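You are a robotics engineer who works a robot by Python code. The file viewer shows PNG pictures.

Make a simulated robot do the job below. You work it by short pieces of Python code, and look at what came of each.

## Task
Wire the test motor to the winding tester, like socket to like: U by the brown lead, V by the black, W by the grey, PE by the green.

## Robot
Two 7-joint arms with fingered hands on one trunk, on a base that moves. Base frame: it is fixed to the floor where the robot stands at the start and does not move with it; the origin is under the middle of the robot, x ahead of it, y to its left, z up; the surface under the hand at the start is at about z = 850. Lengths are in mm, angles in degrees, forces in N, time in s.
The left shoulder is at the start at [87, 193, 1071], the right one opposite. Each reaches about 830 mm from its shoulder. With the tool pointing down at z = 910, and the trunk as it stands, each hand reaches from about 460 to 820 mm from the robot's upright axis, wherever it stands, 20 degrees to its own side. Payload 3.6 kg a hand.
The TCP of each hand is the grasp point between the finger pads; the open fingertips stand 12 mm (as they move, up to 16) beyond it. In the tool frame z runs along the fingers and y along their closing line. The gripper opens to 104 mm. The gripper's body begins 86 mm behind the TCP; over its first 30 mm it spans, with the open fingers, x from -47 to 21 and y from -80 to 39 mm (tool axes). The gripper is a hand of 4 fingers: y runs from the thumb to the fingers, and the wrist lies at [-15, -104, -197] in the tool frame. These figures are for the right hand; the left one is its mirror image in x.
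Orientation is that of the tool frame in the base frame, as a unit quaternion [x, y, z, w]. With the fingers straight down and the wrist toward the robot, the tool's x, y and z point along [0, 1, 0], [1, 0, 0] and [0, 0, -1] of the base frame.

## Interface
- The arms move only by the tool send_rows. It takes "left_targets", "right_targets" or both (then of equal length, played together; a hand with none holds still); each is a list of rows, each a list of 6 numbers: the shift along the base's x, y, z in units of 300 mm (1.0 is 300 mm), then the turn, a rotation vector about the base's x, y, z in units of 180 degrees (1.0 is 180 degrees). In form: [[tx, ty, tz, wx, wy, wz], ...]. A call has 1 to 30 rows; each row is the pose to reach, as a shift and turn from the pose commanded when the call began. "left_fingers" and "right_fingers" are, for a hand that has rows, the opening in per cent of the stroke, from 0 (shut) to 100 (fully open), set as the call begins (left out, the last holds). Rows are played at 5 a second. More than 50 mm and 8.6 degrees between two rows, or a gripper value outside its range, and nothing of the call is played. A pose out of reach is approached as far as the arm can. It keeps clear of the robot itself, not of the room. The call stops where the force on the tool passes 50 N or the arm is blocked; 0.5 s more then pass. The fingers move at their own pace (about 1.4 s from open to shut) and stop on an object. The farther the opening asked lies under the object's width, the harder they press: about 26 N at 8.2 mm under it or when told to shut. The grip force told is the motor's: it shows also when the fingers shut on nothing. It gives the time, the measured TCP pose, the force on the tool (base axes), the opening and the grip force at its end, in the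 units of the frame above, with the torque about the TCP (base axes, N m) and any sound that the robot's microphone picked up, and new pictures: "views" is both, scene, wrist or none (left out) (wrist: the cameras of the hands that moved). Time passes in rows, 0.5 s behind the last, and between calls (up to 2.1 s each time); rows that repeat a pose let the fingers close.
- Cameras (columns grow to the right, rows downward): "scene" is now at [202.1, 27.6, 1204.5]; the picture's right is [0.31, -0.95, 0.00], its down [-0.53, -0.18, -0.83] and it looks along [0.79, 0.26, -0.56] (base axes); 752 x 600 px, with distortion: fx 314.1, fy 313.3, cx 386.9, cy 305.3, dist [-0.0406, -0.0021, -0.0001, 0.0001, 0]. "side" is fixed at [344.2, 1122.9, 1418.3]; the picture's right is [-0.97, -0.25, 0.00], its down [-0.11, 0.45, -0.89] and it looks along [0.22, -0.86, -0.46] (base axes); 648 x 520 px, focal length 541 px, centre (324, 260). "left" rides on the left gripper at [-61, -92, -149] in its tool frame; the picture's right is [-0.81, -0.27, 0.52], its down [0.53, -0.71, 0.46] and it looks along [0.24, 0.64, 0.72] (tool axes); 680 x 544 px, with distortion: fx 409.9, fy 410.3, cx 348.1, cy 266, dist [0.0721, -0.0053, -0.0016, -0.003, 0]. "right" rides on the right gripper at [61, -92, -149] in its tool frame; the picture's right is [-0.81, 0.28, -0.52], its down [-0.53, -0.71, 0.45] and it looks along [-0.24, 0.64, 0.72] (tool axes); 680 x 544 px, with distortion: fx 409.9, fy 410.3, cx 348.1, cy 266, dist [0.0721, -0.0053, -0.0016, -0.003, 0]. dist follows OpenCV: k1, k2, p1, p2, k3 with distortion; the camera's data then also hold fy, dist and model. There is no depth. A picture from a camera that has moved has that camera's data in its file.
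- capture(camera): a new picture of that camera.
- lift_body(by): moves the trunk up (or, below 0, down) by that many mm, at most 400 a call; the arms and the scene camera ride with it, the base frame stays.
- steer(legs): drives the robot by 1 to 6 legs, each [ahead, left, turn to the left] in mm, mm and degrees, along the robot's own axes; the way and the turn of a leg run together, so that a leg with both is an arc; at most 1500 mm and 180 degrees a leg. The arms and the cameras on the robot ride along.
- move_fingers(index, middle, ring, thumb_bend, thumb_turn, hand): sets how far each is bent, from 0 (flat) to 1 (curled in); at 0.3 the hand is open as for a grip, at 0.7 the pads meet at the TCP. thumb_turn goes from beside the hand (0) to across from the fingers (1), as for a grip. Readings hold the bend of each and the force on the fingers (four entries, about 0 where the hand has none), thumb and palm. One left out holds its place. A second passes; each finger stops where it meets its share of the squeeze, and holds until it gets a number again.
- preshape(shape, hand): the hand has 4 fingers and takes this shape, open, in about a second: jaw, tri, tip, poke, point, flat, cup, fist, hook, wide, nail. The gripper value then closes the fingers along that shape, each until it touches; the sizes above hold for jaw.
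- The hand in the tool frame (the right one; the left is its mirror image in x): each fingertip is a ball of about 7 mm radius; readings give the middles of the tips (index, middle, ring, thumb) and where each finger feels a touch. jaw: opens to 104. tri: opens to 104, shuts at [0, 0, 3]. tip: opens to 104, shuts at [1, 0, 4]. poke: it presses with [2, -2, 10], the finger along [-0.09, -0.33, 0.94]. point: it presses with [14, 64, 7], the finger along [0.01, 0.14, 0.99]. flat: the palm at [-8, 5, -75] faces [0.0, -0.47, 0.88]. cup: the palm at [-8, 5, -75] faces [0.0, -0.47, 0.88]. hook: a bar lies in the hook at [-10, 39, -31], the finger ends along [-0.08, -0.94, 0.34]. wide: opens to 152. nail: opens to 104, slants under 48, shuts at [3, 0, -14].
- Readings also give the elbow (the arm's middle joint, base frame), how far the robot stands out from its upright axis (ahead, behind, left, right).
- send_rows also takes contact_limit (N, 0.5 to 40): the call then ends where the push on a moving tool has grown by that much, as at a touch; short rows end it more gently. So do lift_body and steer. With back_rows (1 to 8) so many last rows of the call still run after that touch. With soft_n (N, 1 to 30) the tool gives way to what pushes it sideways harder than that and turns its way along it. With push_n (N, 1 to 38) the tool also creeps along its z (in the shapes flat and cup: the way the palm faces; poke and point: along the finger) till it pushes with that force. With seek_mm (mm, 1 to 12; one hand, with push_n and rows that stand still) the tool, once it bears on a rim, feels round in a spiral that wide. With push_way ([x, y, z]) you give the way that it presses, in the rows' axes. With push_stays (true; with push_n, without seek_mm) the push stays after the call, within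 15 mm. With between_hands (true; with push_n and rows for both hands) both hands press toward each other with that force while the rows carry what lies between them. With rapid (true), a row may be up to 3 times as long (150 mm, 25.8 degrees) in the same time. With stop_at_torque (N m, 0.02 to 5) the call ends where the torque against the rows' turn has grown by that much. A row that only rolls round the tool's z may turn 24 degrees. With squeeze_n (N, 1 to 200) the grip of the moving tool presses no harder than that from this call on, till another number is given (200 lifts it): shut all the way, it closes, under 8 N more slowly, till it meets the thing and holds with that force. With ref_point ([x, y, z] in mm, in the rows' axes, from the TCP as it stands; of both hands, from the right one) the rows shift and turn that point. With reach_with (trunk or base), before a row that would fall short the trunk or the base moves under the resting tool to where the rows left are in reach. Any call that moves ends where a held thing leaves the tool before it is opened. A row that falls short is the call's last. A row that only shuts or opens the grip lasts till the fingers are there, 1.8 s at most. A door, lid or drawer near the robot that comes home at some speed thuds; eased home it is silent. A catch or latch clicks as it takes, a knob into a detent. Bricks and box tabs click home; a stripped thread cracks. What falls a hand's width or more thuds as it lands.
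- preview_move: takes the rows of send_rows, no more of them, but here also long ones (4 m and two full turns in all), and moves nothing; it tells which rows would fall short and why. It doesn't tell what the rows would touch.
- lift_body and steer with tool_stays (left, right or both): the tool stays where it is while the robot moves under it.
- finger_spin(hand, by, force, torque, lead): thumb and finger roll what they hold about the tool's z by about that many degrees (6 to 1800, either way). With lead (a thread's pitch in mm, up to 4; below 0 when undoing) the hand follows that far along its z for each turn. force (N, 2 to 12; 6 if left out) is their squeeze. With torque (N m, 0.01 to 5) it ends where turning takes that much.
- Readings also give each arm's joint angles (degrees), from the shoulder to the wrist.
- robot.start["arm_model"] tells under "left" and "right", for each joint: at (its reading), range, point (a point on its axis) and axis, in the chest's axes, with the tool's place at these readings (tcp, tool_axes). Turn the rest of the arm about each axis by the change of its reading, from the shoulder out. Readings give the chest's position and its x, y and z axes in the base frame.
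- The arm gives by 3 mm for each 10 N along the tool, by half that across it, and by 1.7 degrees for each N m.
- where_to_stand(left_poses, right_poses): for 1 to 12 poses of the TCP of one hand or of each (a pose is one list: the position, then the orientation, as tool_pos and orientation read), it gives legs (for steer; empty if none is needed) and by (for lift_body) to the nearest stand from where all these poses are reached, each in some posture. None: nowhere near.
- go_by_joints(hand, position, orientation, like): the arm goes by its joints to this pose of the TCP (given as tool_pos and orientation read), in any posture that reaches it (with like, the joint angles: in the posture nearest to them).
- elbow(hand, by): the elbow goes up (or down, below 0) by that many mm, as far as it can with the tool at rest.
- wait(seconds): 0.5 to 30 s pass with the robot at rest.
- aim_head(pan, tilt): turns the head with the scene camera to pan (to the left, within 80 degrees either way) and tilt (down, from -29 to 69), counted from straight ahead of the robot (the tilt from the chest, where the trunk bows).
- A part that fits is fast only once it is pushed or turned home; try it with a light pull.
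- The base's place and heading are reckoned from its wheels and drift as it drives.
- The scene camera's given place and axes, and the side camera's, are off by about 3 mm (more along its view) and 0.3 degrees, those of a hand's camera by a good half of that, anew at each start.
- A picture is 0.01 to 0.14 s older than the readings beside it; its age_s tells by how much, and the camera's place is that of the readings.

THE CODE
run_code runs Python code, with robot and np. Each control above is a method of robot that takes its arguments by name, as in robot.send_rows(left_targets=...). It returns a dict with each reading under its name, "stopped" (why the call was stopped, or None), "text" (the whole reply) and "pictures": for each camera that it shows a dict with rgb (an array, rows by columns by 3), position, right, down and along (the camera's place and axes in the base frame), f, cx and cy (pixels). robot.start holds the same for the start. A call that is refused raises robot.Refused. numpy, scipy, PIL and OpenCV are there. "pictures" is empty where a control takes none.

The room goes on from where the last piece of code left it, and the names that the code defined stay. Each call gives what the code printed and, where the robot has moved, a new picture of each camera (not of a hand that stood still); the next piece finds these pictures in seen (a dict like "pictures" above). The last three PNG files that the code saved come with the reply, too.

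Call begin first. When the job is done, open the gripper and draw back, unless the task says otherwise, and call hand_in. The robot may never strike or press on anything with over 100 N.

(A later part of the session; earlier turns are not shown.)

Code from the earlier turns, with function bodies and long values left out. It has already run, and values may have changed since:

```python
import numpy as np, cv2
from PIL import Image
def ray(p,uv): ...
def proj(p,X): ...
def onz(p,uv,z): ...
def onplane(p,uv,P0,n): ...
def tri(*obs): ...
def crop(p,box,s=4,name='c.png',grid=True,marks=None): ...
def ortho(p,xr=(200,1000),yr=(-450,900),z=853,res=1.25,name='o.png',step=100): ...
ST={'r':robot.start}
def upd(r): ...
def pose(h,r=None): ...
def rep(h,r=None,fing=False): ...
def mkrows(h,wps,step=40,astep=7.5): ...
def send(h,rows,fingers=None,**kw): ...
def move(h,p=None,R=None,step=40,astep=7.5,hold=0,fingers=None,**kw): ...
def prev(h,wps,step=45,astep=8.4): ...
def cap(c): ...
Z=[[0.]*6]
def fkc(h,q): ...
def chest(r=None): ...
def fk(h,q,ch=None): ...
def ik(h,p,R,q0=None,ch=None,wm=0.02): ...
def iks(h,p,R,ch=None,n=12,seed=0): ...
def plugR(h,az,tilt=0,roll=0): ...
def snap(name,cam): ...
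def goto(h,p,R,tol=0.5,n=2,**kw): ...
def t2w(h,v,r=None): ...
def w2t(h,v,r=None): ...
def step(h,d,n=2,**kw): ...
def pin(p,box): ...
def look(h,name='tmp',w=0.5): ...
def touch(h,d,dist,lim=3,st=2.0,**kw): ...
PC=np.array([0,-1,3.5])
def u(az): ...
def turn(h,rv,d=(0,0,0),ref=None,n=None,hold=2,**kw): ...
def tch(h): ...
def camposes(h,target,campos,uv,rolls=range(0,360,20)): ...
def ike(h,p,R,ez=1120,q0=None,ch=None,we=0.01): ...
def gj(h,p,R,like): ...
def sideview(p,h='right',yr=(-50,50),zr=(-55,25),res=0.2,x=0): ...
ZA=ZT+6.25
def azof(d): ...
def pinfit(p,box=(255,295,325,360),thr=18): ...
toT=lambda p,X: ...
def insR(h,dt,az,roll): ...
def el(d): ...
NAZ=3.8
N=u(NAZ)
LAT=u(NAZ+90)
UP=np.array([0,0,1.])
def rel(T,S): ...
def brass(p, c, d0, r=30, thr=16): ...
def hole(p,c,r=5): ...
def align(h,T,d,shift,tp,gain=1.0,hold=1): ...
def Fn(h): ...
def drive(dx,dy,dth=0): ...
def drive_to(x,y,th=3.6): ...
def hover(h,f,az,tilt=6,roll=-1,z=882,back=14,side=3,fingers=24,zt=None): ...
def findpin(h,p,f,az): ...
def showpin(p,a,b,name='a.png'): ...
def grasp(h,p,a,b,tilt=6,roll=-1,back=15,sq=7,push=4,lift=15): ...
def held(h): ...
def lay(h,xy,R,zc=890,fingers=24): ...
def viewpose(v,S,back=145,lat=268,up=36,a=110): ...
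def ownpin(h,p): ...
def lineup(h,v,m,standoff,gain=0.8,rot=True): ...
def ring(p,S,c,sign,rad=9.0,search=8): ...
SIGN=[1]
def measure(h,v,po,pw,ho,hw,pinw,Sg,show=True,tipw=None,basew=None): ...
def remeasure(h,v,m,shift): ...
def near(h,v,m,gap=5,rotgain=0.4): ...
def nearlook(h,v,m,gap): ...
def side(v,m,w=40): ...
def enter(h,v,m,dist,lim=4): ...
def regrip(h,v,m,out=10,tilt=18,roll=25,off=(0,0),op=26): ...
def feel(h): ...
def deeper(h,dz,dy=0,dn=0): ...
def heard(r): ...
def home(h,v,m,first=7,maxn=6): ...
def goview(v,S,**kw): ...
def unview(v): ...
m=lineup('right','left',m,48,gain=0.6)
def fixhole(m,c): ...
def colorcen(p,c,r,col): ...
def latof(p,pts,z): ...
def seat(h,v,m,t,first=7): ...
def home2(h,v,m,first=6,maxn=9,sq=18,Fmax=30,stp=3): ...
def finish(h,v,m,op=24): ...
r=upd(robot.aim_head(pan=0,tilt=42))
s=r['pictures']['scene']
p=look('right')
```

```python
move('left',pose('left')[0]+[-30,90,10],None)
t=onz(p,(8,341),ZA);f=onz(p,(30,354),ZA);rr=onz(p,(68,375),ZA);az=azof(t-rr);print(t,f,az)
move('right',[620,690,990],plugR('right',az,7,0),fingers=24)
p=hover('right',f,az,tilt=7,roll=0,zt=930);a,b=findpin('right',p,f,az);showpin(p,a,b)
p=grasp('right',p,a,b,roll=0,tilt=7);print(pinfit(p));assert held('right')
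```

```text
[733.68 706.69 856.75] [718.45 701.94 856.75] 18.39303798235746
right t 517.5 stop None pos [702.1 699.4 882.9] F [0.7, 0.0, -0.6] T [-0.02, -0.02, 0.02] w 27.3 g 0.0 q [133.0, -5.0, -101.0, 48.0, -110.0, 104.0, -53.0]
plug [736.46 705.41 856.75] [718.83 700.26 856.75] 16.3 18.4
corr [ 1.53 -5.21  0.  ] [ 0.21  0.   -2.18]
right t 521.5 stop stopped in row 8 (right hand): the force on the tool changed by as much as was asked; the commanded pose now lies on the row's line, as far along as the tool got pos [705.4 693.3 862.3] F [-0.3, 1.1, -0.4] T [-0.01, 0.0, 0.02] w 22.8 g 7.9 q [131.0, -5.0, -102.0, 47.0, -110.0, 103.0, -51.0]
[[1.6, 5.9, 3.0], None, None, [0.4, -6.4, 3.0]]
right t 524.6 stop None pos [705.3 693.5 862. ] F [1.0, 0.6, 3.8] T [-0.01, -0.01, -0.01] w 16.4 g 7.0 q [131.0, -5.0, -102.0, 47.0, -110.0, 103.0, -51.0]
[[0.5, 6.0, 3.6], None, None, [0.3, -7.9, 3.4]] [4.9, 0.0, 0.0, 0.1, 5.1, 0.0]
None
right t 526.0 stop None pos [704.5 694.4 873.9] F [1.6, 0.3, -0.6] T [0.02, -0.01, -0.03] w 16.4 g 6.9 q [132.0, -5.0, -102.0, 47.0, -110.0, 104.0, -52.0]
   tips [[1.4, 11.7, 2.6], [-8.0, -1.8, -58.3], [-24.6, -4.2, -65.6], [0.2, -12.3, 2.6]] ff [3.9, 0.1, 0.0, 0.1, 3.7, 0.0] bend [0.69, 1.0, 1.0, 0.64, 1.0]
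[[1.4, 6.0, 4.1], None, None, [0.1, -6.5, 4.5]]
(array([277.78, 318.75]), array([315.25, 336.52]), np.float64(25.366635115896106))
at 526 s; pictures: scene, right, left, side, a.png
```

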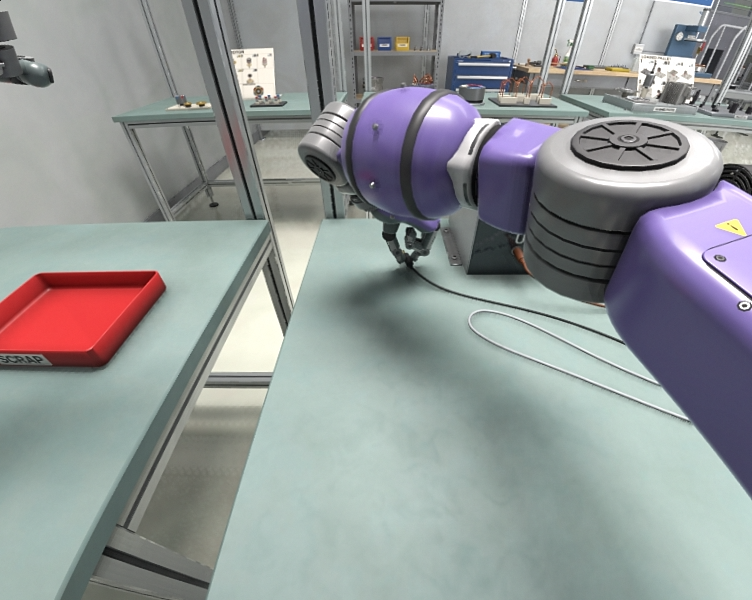

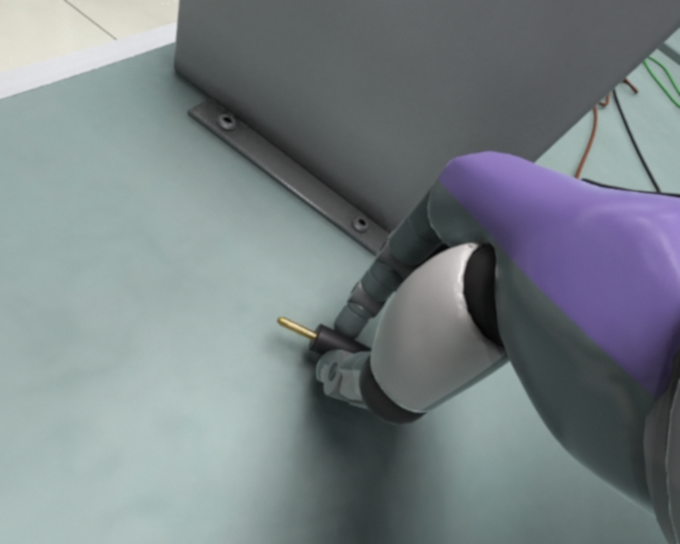

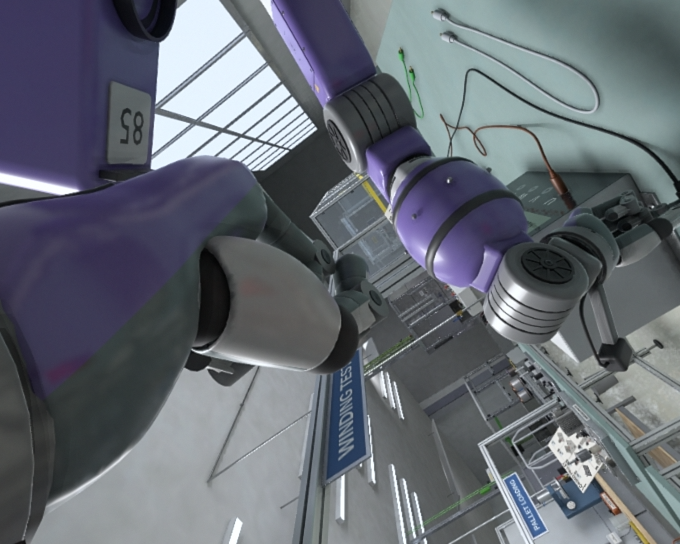

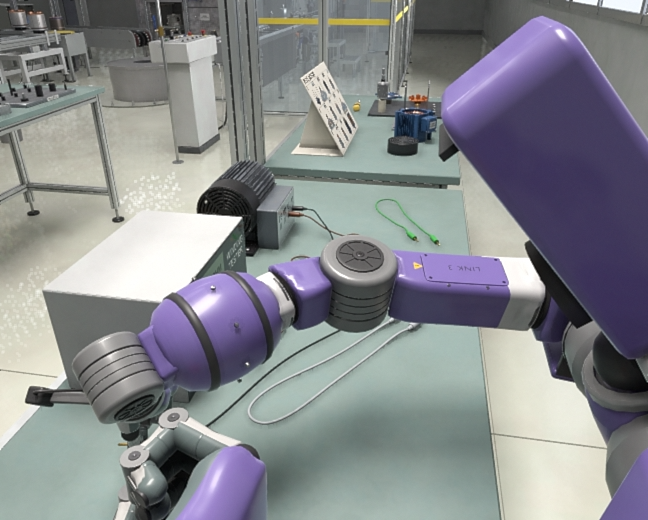

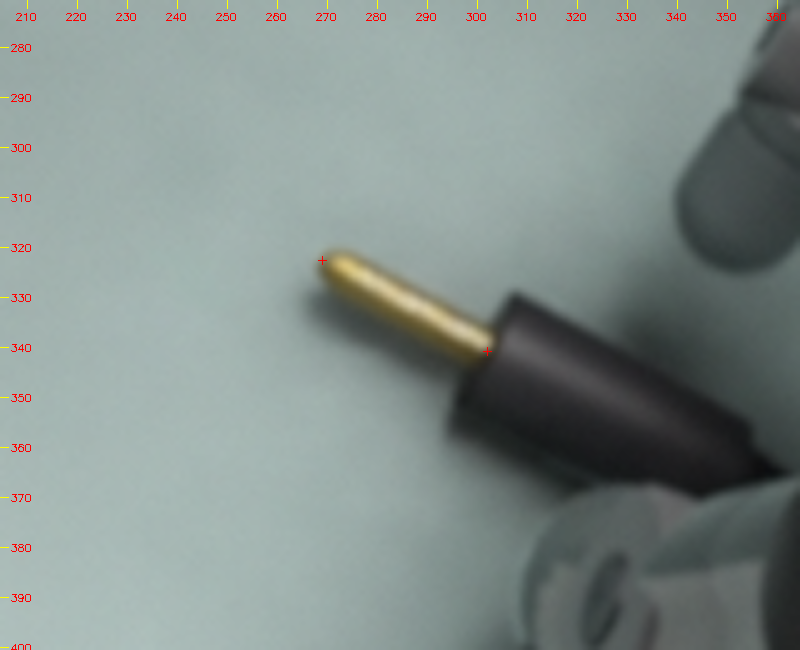

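```python
r=move('right',[680,690,930],None,step=12);r=move('right',[600,660,975],plugR('right',15,7,12),step=12,hold=1);print(held('right'),tch('right'));assert held('right')
drive_to(52,545,4.5);rep('right');print(held('right'),tch('right'))
r=upd(robot.aim_head(pan=-15,tilt=42));p=look('right')
```

```text
True [[1.2, 5.9, 4.4], None, None, [1.8, -6.6, 5.5]]
drive None [51.2, 543.4, 4.8]
right t 532.2 stop None pos [609.2 531.5 972.3] F [0.2, -1.1, -0.4] T [0.01, 0.01, 0.02] w 10.4 g 6.9 q [149.0, 17.0, -99.0, 87.0, -86.0, 108.0, -32.0]
True [[1.0, 5.7, 4.4], None, None, [1.3, -5.6, 5.1]]
at 534 s; pictures: scene, right, left, side
```

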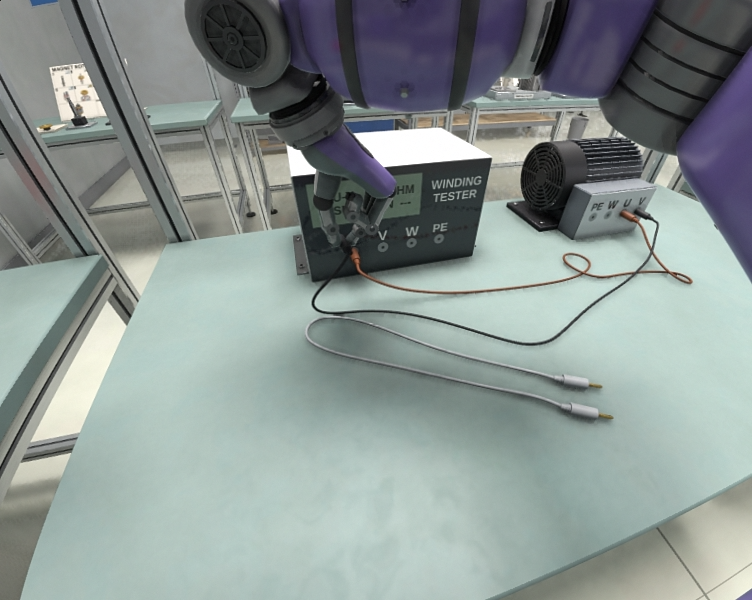

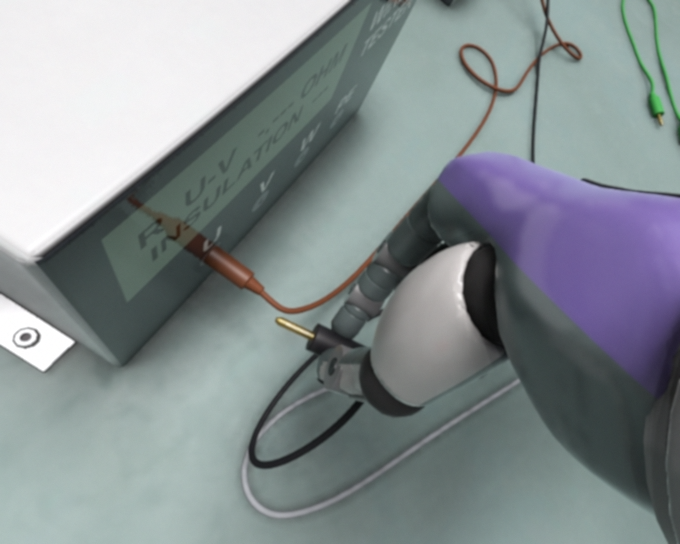

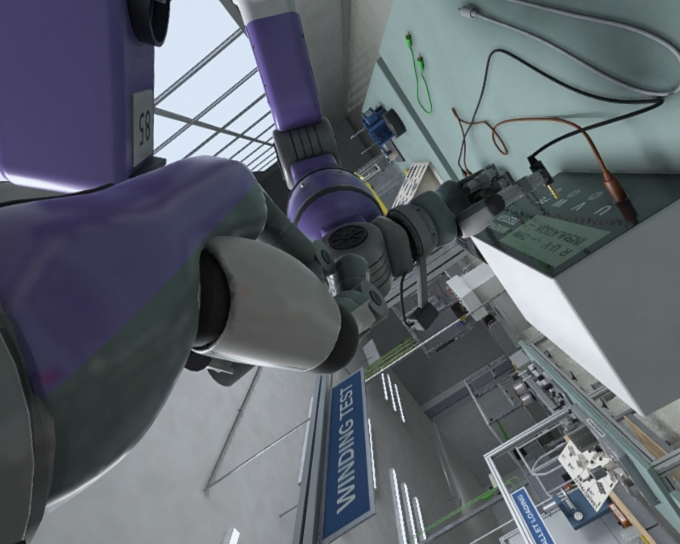

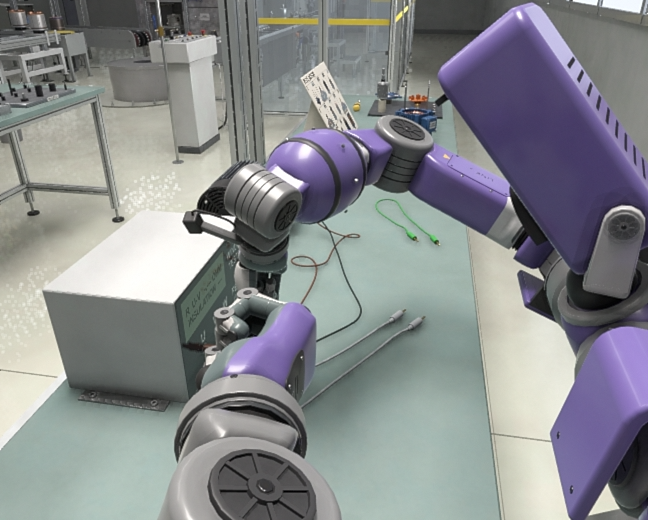

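```python
SIGN[0]=1
SS=[onz(p,c,901) for c in[(264,201),(305,160)]];print(SS)
SV=SS[0];Ri=plugR('right',NAZ,7,28)
r=move('right',SV-108*N+[0,0,60]-2*LAT,Ri,step=12,astep=4);r=move('right',SV-103*N+[0,0,7]-2*LAT,Ri,step=12,astep=4,hold=1);rep('right',fing=True);print(tch('right'))
goview('left',SV,back=145,lat=288,up=90,a=95)
pl=look('left');pr=look('right',w=0)
Tg=pr['tp']+pr['tR'].apply([22,-1,8]);print(proj(pl,[SV,Tg]),proj(pr,SV))
c=proj(pl,SV-35*N);crop(pl,(c[0]-80,c[1]-80,c[0]+80,c[1]+80),6,'b.png');
```

```text
[array([700.34, 469.07, 901.  ]), array([703.4 , 421.69, 901.  ])]
right t 537.0 stop None pos [596.3 461.3 905.8] F [1.1, -0.1, -0.5] T [-0.02, 0.03, -0.02] w 10.0 g 6.6 q [142.0, 39.0, -98.0, 103.0, -86.0, 95.0, -22.0]
   tips [[1.6, 10.9, 4.8], [-8.0, -1.8, -58.3], [-24.6, -4.2, -65.6], [1.1, -11.4, 2.0]] ff [5.5, 0.1, 0.0, 0.0, 5.5, 0.0] bend [0.67, 1.0, 1.0, 0.66, 1.0]
[[2.2, 6.5, 4.5], None, None, [1.2, -5.5, 5.3]]
left t 540.1 stop None pos [ 610.2  580.5 1036.4] F [-0.2, 0.7, -0.4] T [-0.02, 0.01, 0.01] w 0.2 g 0.1 q [-30.0, 129.0, 62.0, 115.0, 38.0, 17.0, -37.0]
[308.0, 982.2, 1133.5]
[[572.17 244.54]
 [504.77 156.  ]] [123.44 230.68]
at 541 s; pictures: scene, right, left, side, b.png
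```

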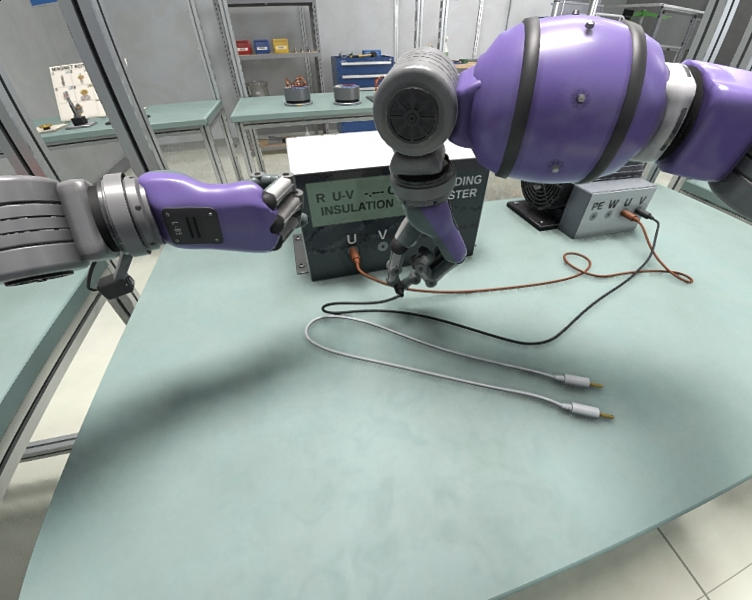

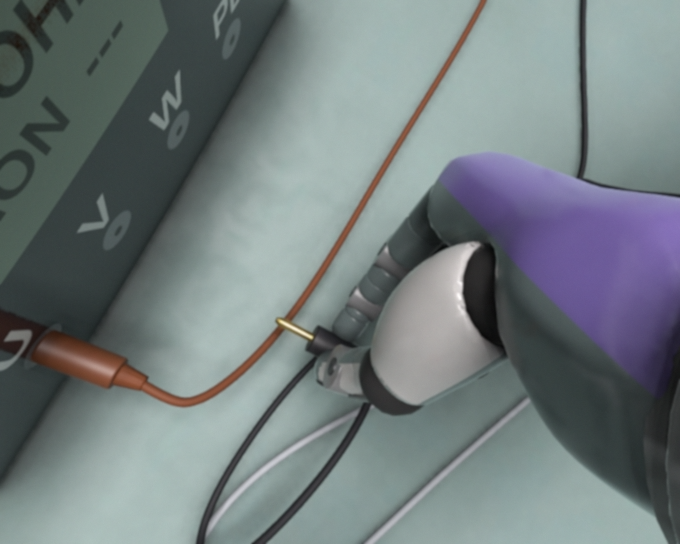

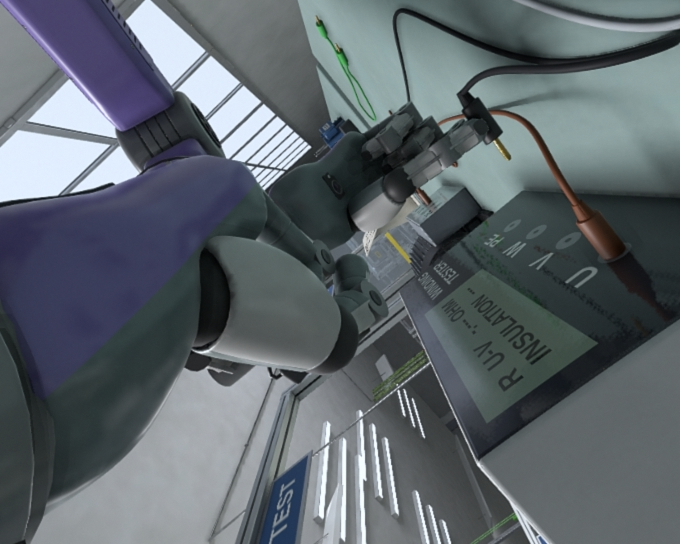

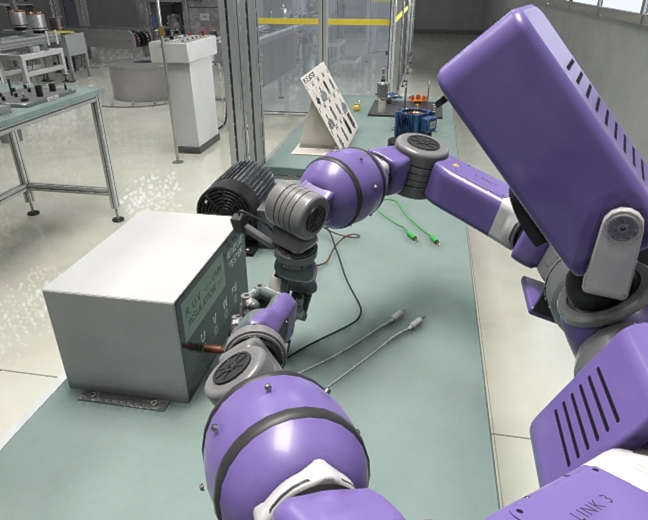

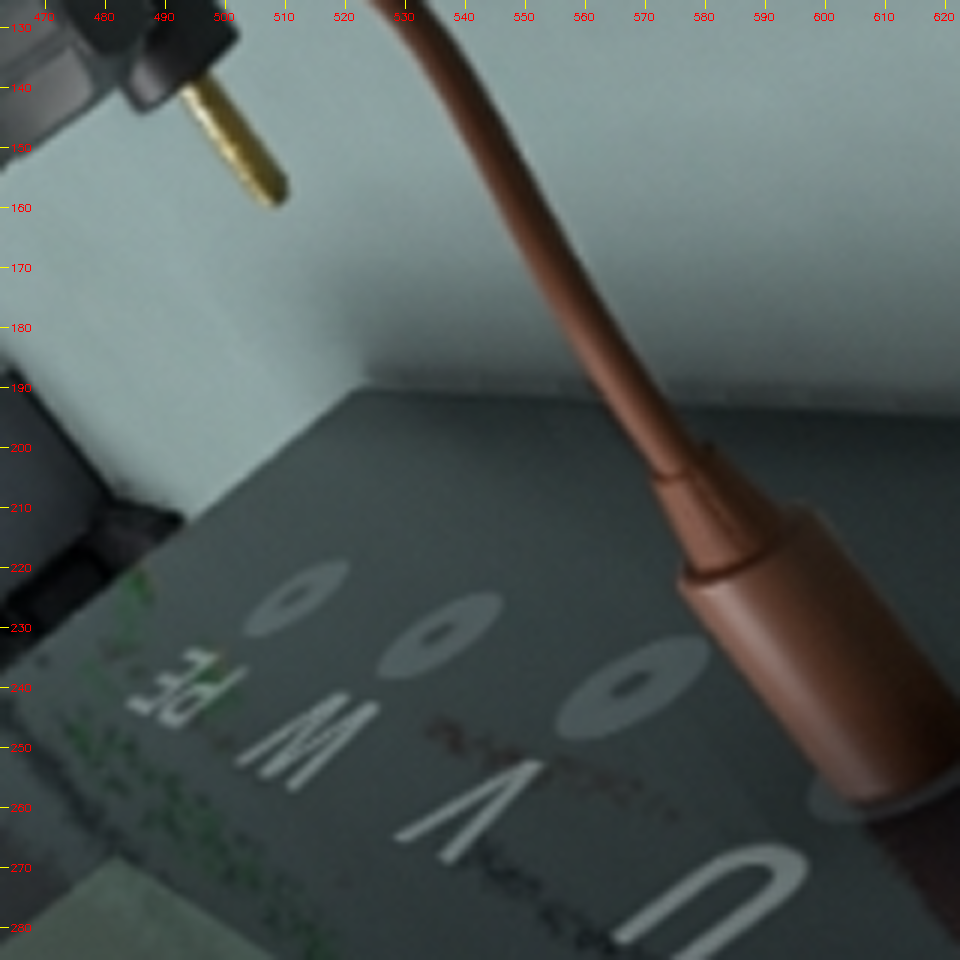

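```python
def rowdir(p,S,pxs,sp,z=901):
    W=[onz(p,ring(p,np.array(S)+k*sp*LAT,c,SIGN[0],search=5)[0],z) for k,c in pxs];d=W[0]-W[-1]
    az=azof(d*np.sign(d@LAT))-90;print('row',W,round(az,2));return az
def setN(az):
    global NAZ,N,LAT
    NAZ=az;N=u(az);LAT=u(az+90)
rowdir(pr,SV,[(0,(117,230)),(-1,(178,129)),(-2,(231,39))],50)
m=measure('right','left',pr,pl,(117,230),(567.5,240),(502,149),SV)
m=lineup('right','left',m,50,gain=0.6);rep('right',fing=True)
```

```text
row [array([702.38, 469.95, 901.  ]), array([707.03, 420.46, 901.  ]), array([711.7 , 370.86, 901.  ])] 5.37
to go [72.89 -4.29  0.85] pin az,el 1.8 0.9 len 17.4 res 3.3 3.1 match 0.95 0.94 S [698.96 468.73 902.3 ] tip in tool [28.27 -0.92  9.98]
to go [51.64  0.79  0.94] pin az,el 3.6 -0.3 len 17.4 res 3.5 3.5 match 0.93 0.94 S [699.19 468.94 901.91] tip in tool [28.   -0.89  9.73]
right t 541.9 stop None pos [619.3 457.4 905.5] F [0.5, 0.5, 0.5] T [-0.03, -0.02, -0.01] w 7.6 g 6.9 q [141.0, 38.0, -98.0, 97.0, -87.0, 95.0, -29.0]
   tips [[1.0, 10.5, 4.0], [-8.0, -1.8, -58.3], [-24.6, -4.2, -65.6], [1.4, -11.3, 2.6]] ff [4.6, 0.0, 0.1, 0.0, 5.0, 0.0] bend [0.68, 1.0, 1.0, 0.67, 1.0]
at 542 s; pictures: scene, right, side, a.png
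```

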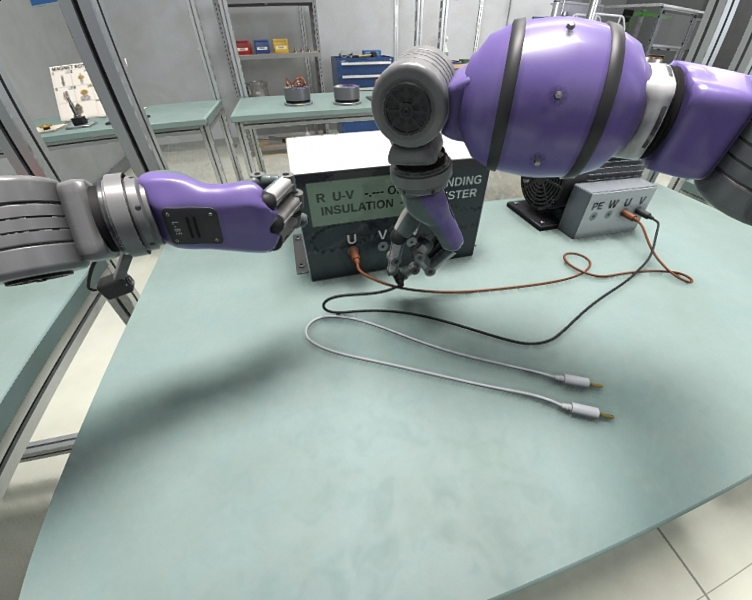

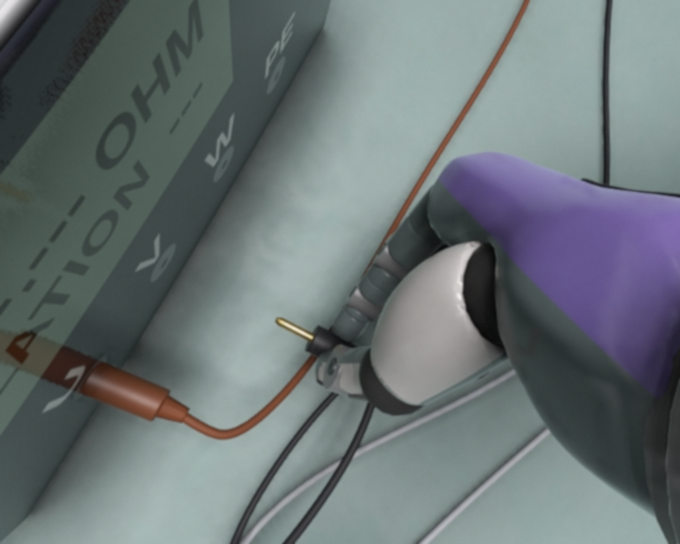

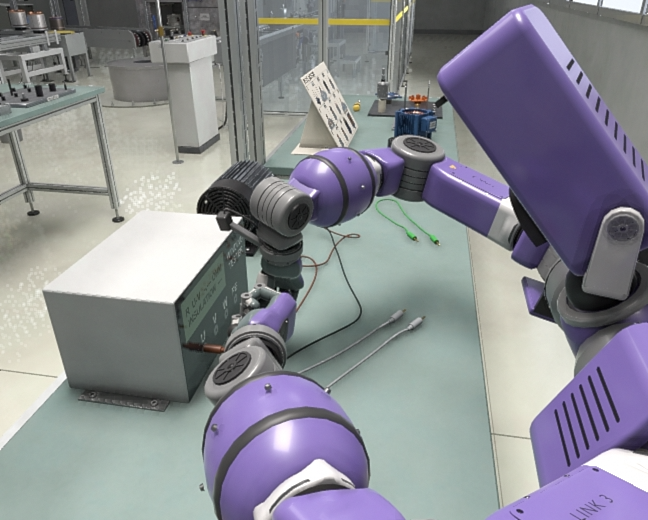

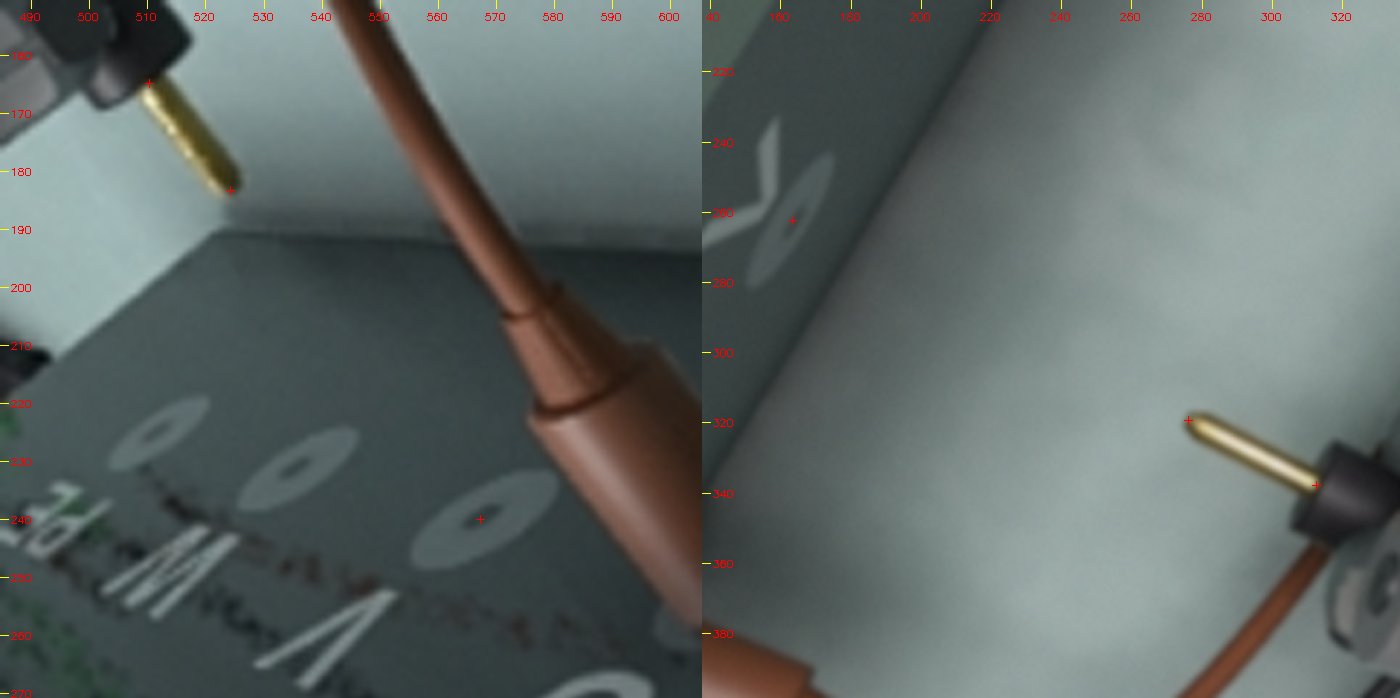

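```python
setN(5.2);m['e']=rel(m['T'],m['S']);print(m['e'],azof(m['T']-m['B']),el(m['T']-m['B']))
h,v='right','left'
out=near(h,v,m)
```

```text
[51.65 -0.47  0.94] 3.6010108544007244 -0.3479830897060686
None
side view: gap 4.4 up -1.2  by arm pose [ 3.   -0.93 -0.75] own pin (array([30.77, 16.97]), array([1.03, 1.95]))
at 545 s; pictures: scene, right, side, a.png
```

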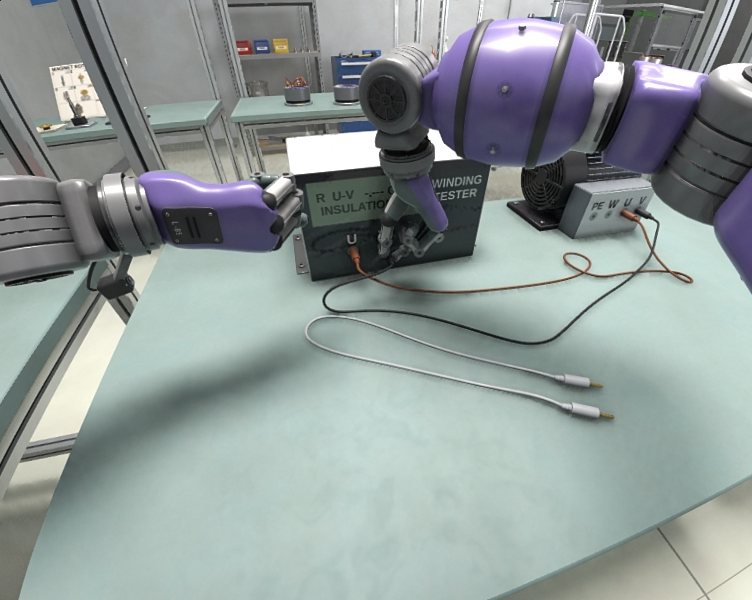

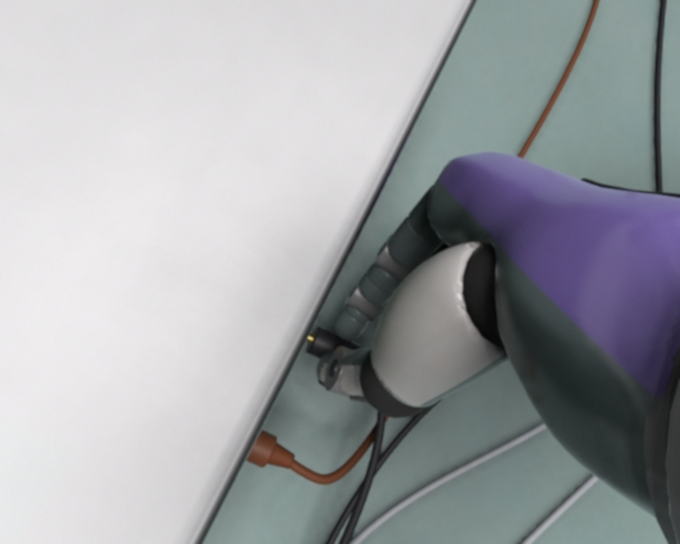

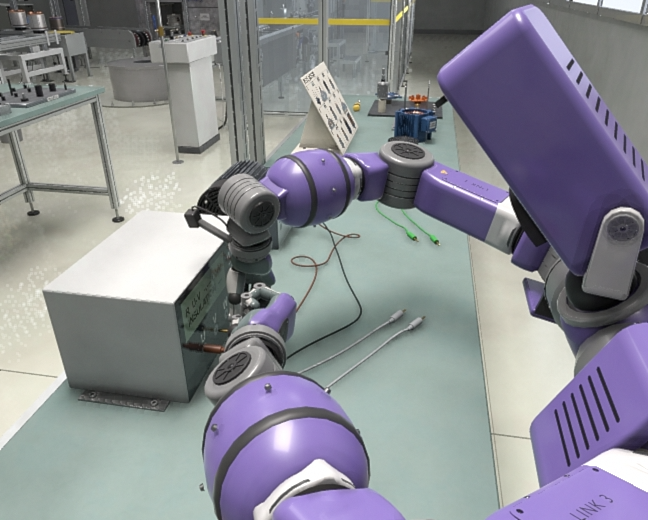

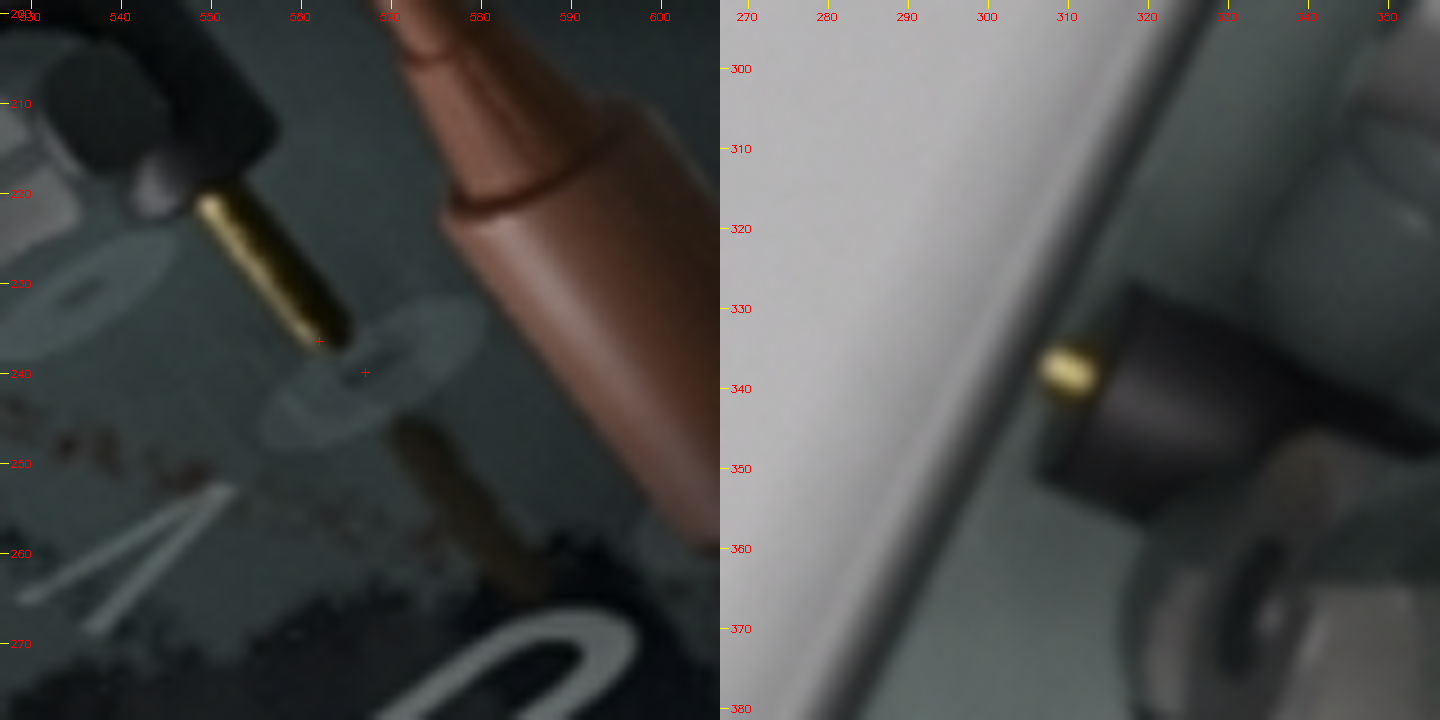

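```python
turn(h,[0,0,0],-0.4*LAT-0.3*UP,n=1,hold=1)
im=enter(h,v,m,12);Image.fromarray(im).save('a.png')
```

```text
right t 548.5 stop None pos [677.  461.7 908.5] F [-2.0, -0.8, -0.2] T [0.03, -0.03, 0.0] w 8.8 g 5.0 q [139.0, 30.0, -98.0, 79.0, -88.0, 95.0, -40.0]
None [10.19 -1.63  0.4 ] [3.5, 0.1, 0.0, 0.1, 2.9, 0.1] [[0.4, 4.7, 6.3], None, None, [-0.4, -5.8, 4.9]]
at 549 s; pictures: scene, right, side, a.png
```

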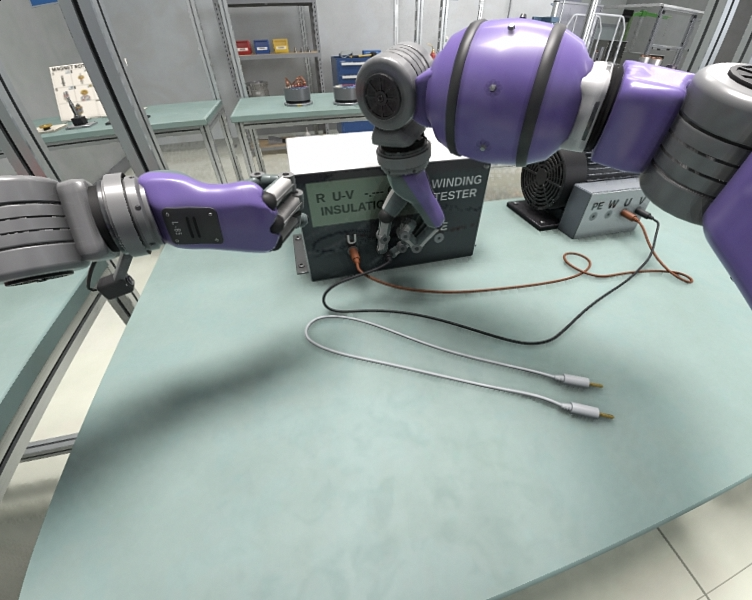

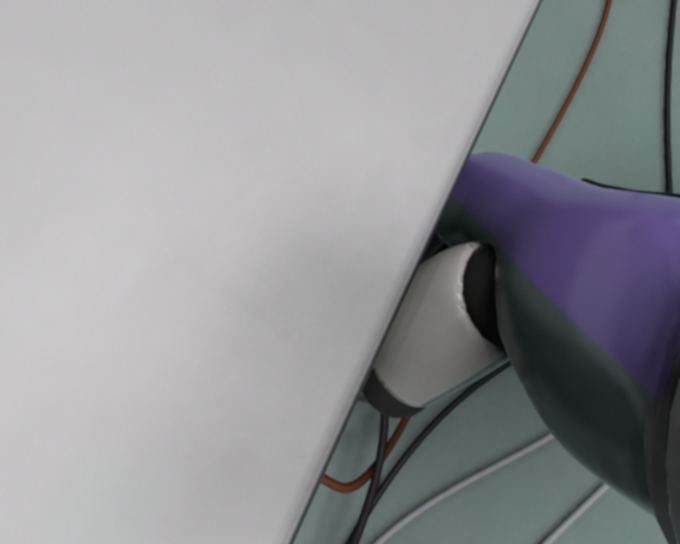

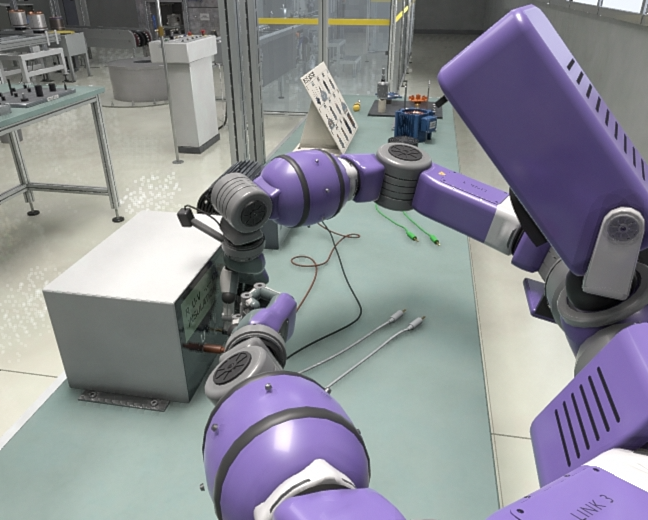

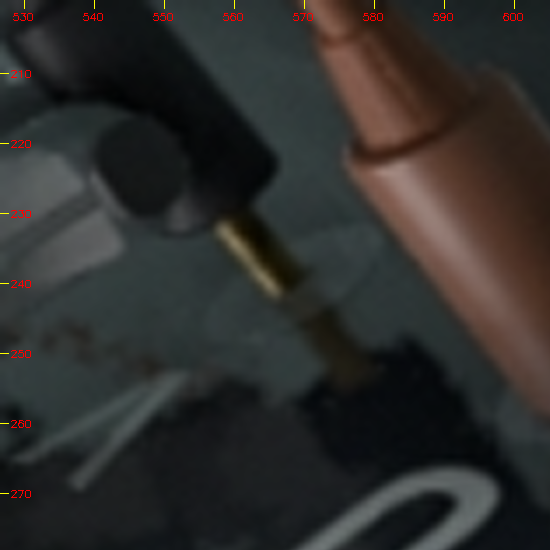

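```python
im=enter(h,v,m,2.5);Image.fromarray(im).save('a.png');print(Fn(h))
p,R=pose(h);print('pinch',rel(m['S'],p+R.apply([0,-1,3.4])), 'plug centre',rel(m['S'],p+R.apply(PC)),PC)
```

```text
right t 549.9 stop None pos [681.5 462.1 909.3] F [-1.9, -2.0, 0.9] T [-0.03, 0.03, 0.01] w 8.8 g 5.3 q [139.0, 30.0, -98.0, 78.0, -88.0, 95.0, -40.0]
None [ 4.52 -0.01  0.8 ] [2.1, 0.0, 0.1, 0.1, 1.7, 0.0] [[1.4, 2.8, 5.9], None, None, [0.2, -3.3, 5.8]]
-1.5681775331929235
pinch [-17.88  -2.84   4.86] plug centre [-17.87  -2.8    4.77] [ 0.  -1.   3.5]
at 551 s; pictures: scene, right, side, a.png
```

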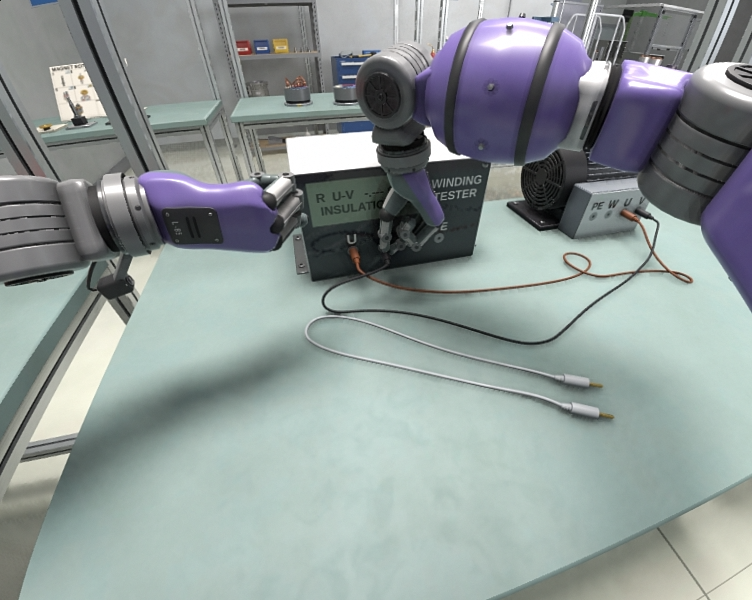

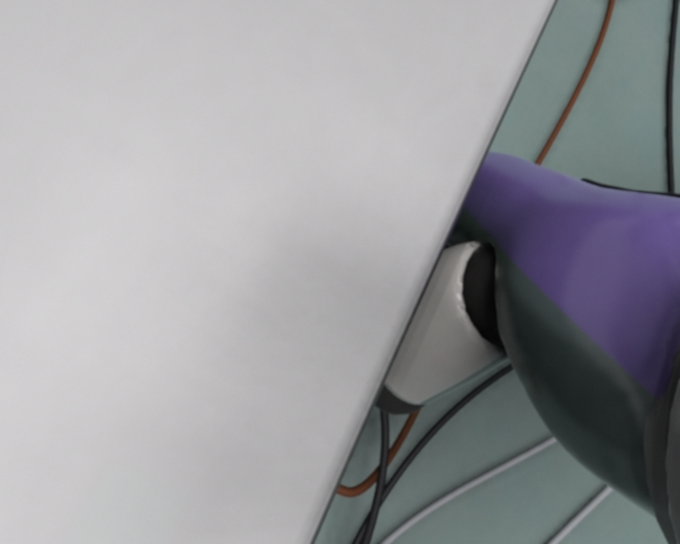

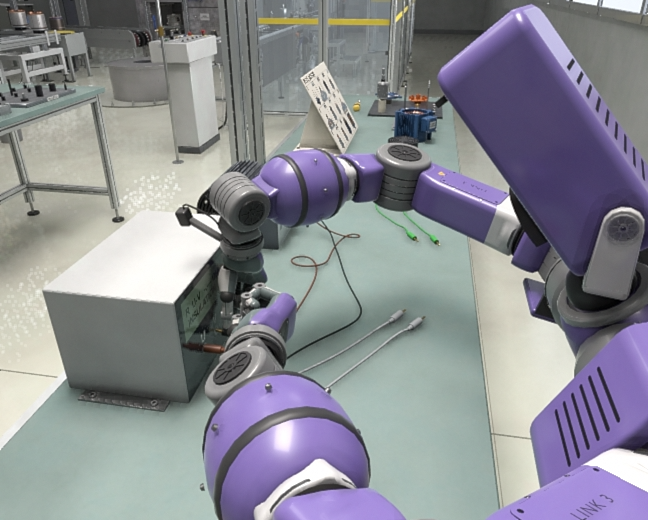

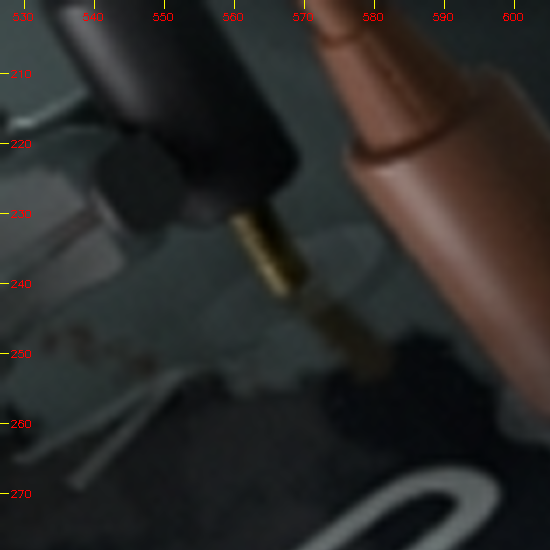

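```python
send(h,Z*5,fingers=24);rep(h)
im0=side(v,m)
S=m['S'];G=S-(11+28+6)*N-1*LAT-2*UP
Rt=plugR(h,NAZ,45,20)
p,R=pose(h)
# first back and a little up, then tilt
r=turn(h,[0,0,0],-22*N+6*UP,n=4,hold=0,contact_limit=4);print(r['stopped'])
r=move(h,G-Rt.apply([0,-1,3.4])-Rt.apply([0,0,14]),Rt,step=6,astep=5,hold=1,contact_limit=4);rep(h)
pw=look(v);po=look(h,w=0)
c=m['hw'];A=crop(pw,(c[0]-110,c[1]-110,c[0]+40,c[1]+40),5,None)
c=proj(po,S-25*N);B=crop(po,(c[0]-75,c[1]-75,c[0]+75,c[1]+75),5,None,marks=[proj(po,S),proj(po,G)])
Image.fromarray(np.hstack([A,B[:A.shape[0]]])).save('a.png')
```

```text
right t 552.3 stop None pos [680.7 462.6 909.6] F [-0.1, -0.8, -0.9] T [0.01, 0.0, 0.0] w 25.4 g 0.0 q [139.0, 30.0, -98.0, 78.0, -88.0, 95.0, -40.0]
None
right t 556.5 stop None pos [643.4 457.8 913.2] F [-0.5, 0.4, -0.5] T [0.02, -0.02, -0.01] w 25.4 g 0.0 q [141.0, 36.0, -106.0, 118.0, -121.0, 96.0, 14.0]
at 557 s; pictures: scene, right, side, a.png
```

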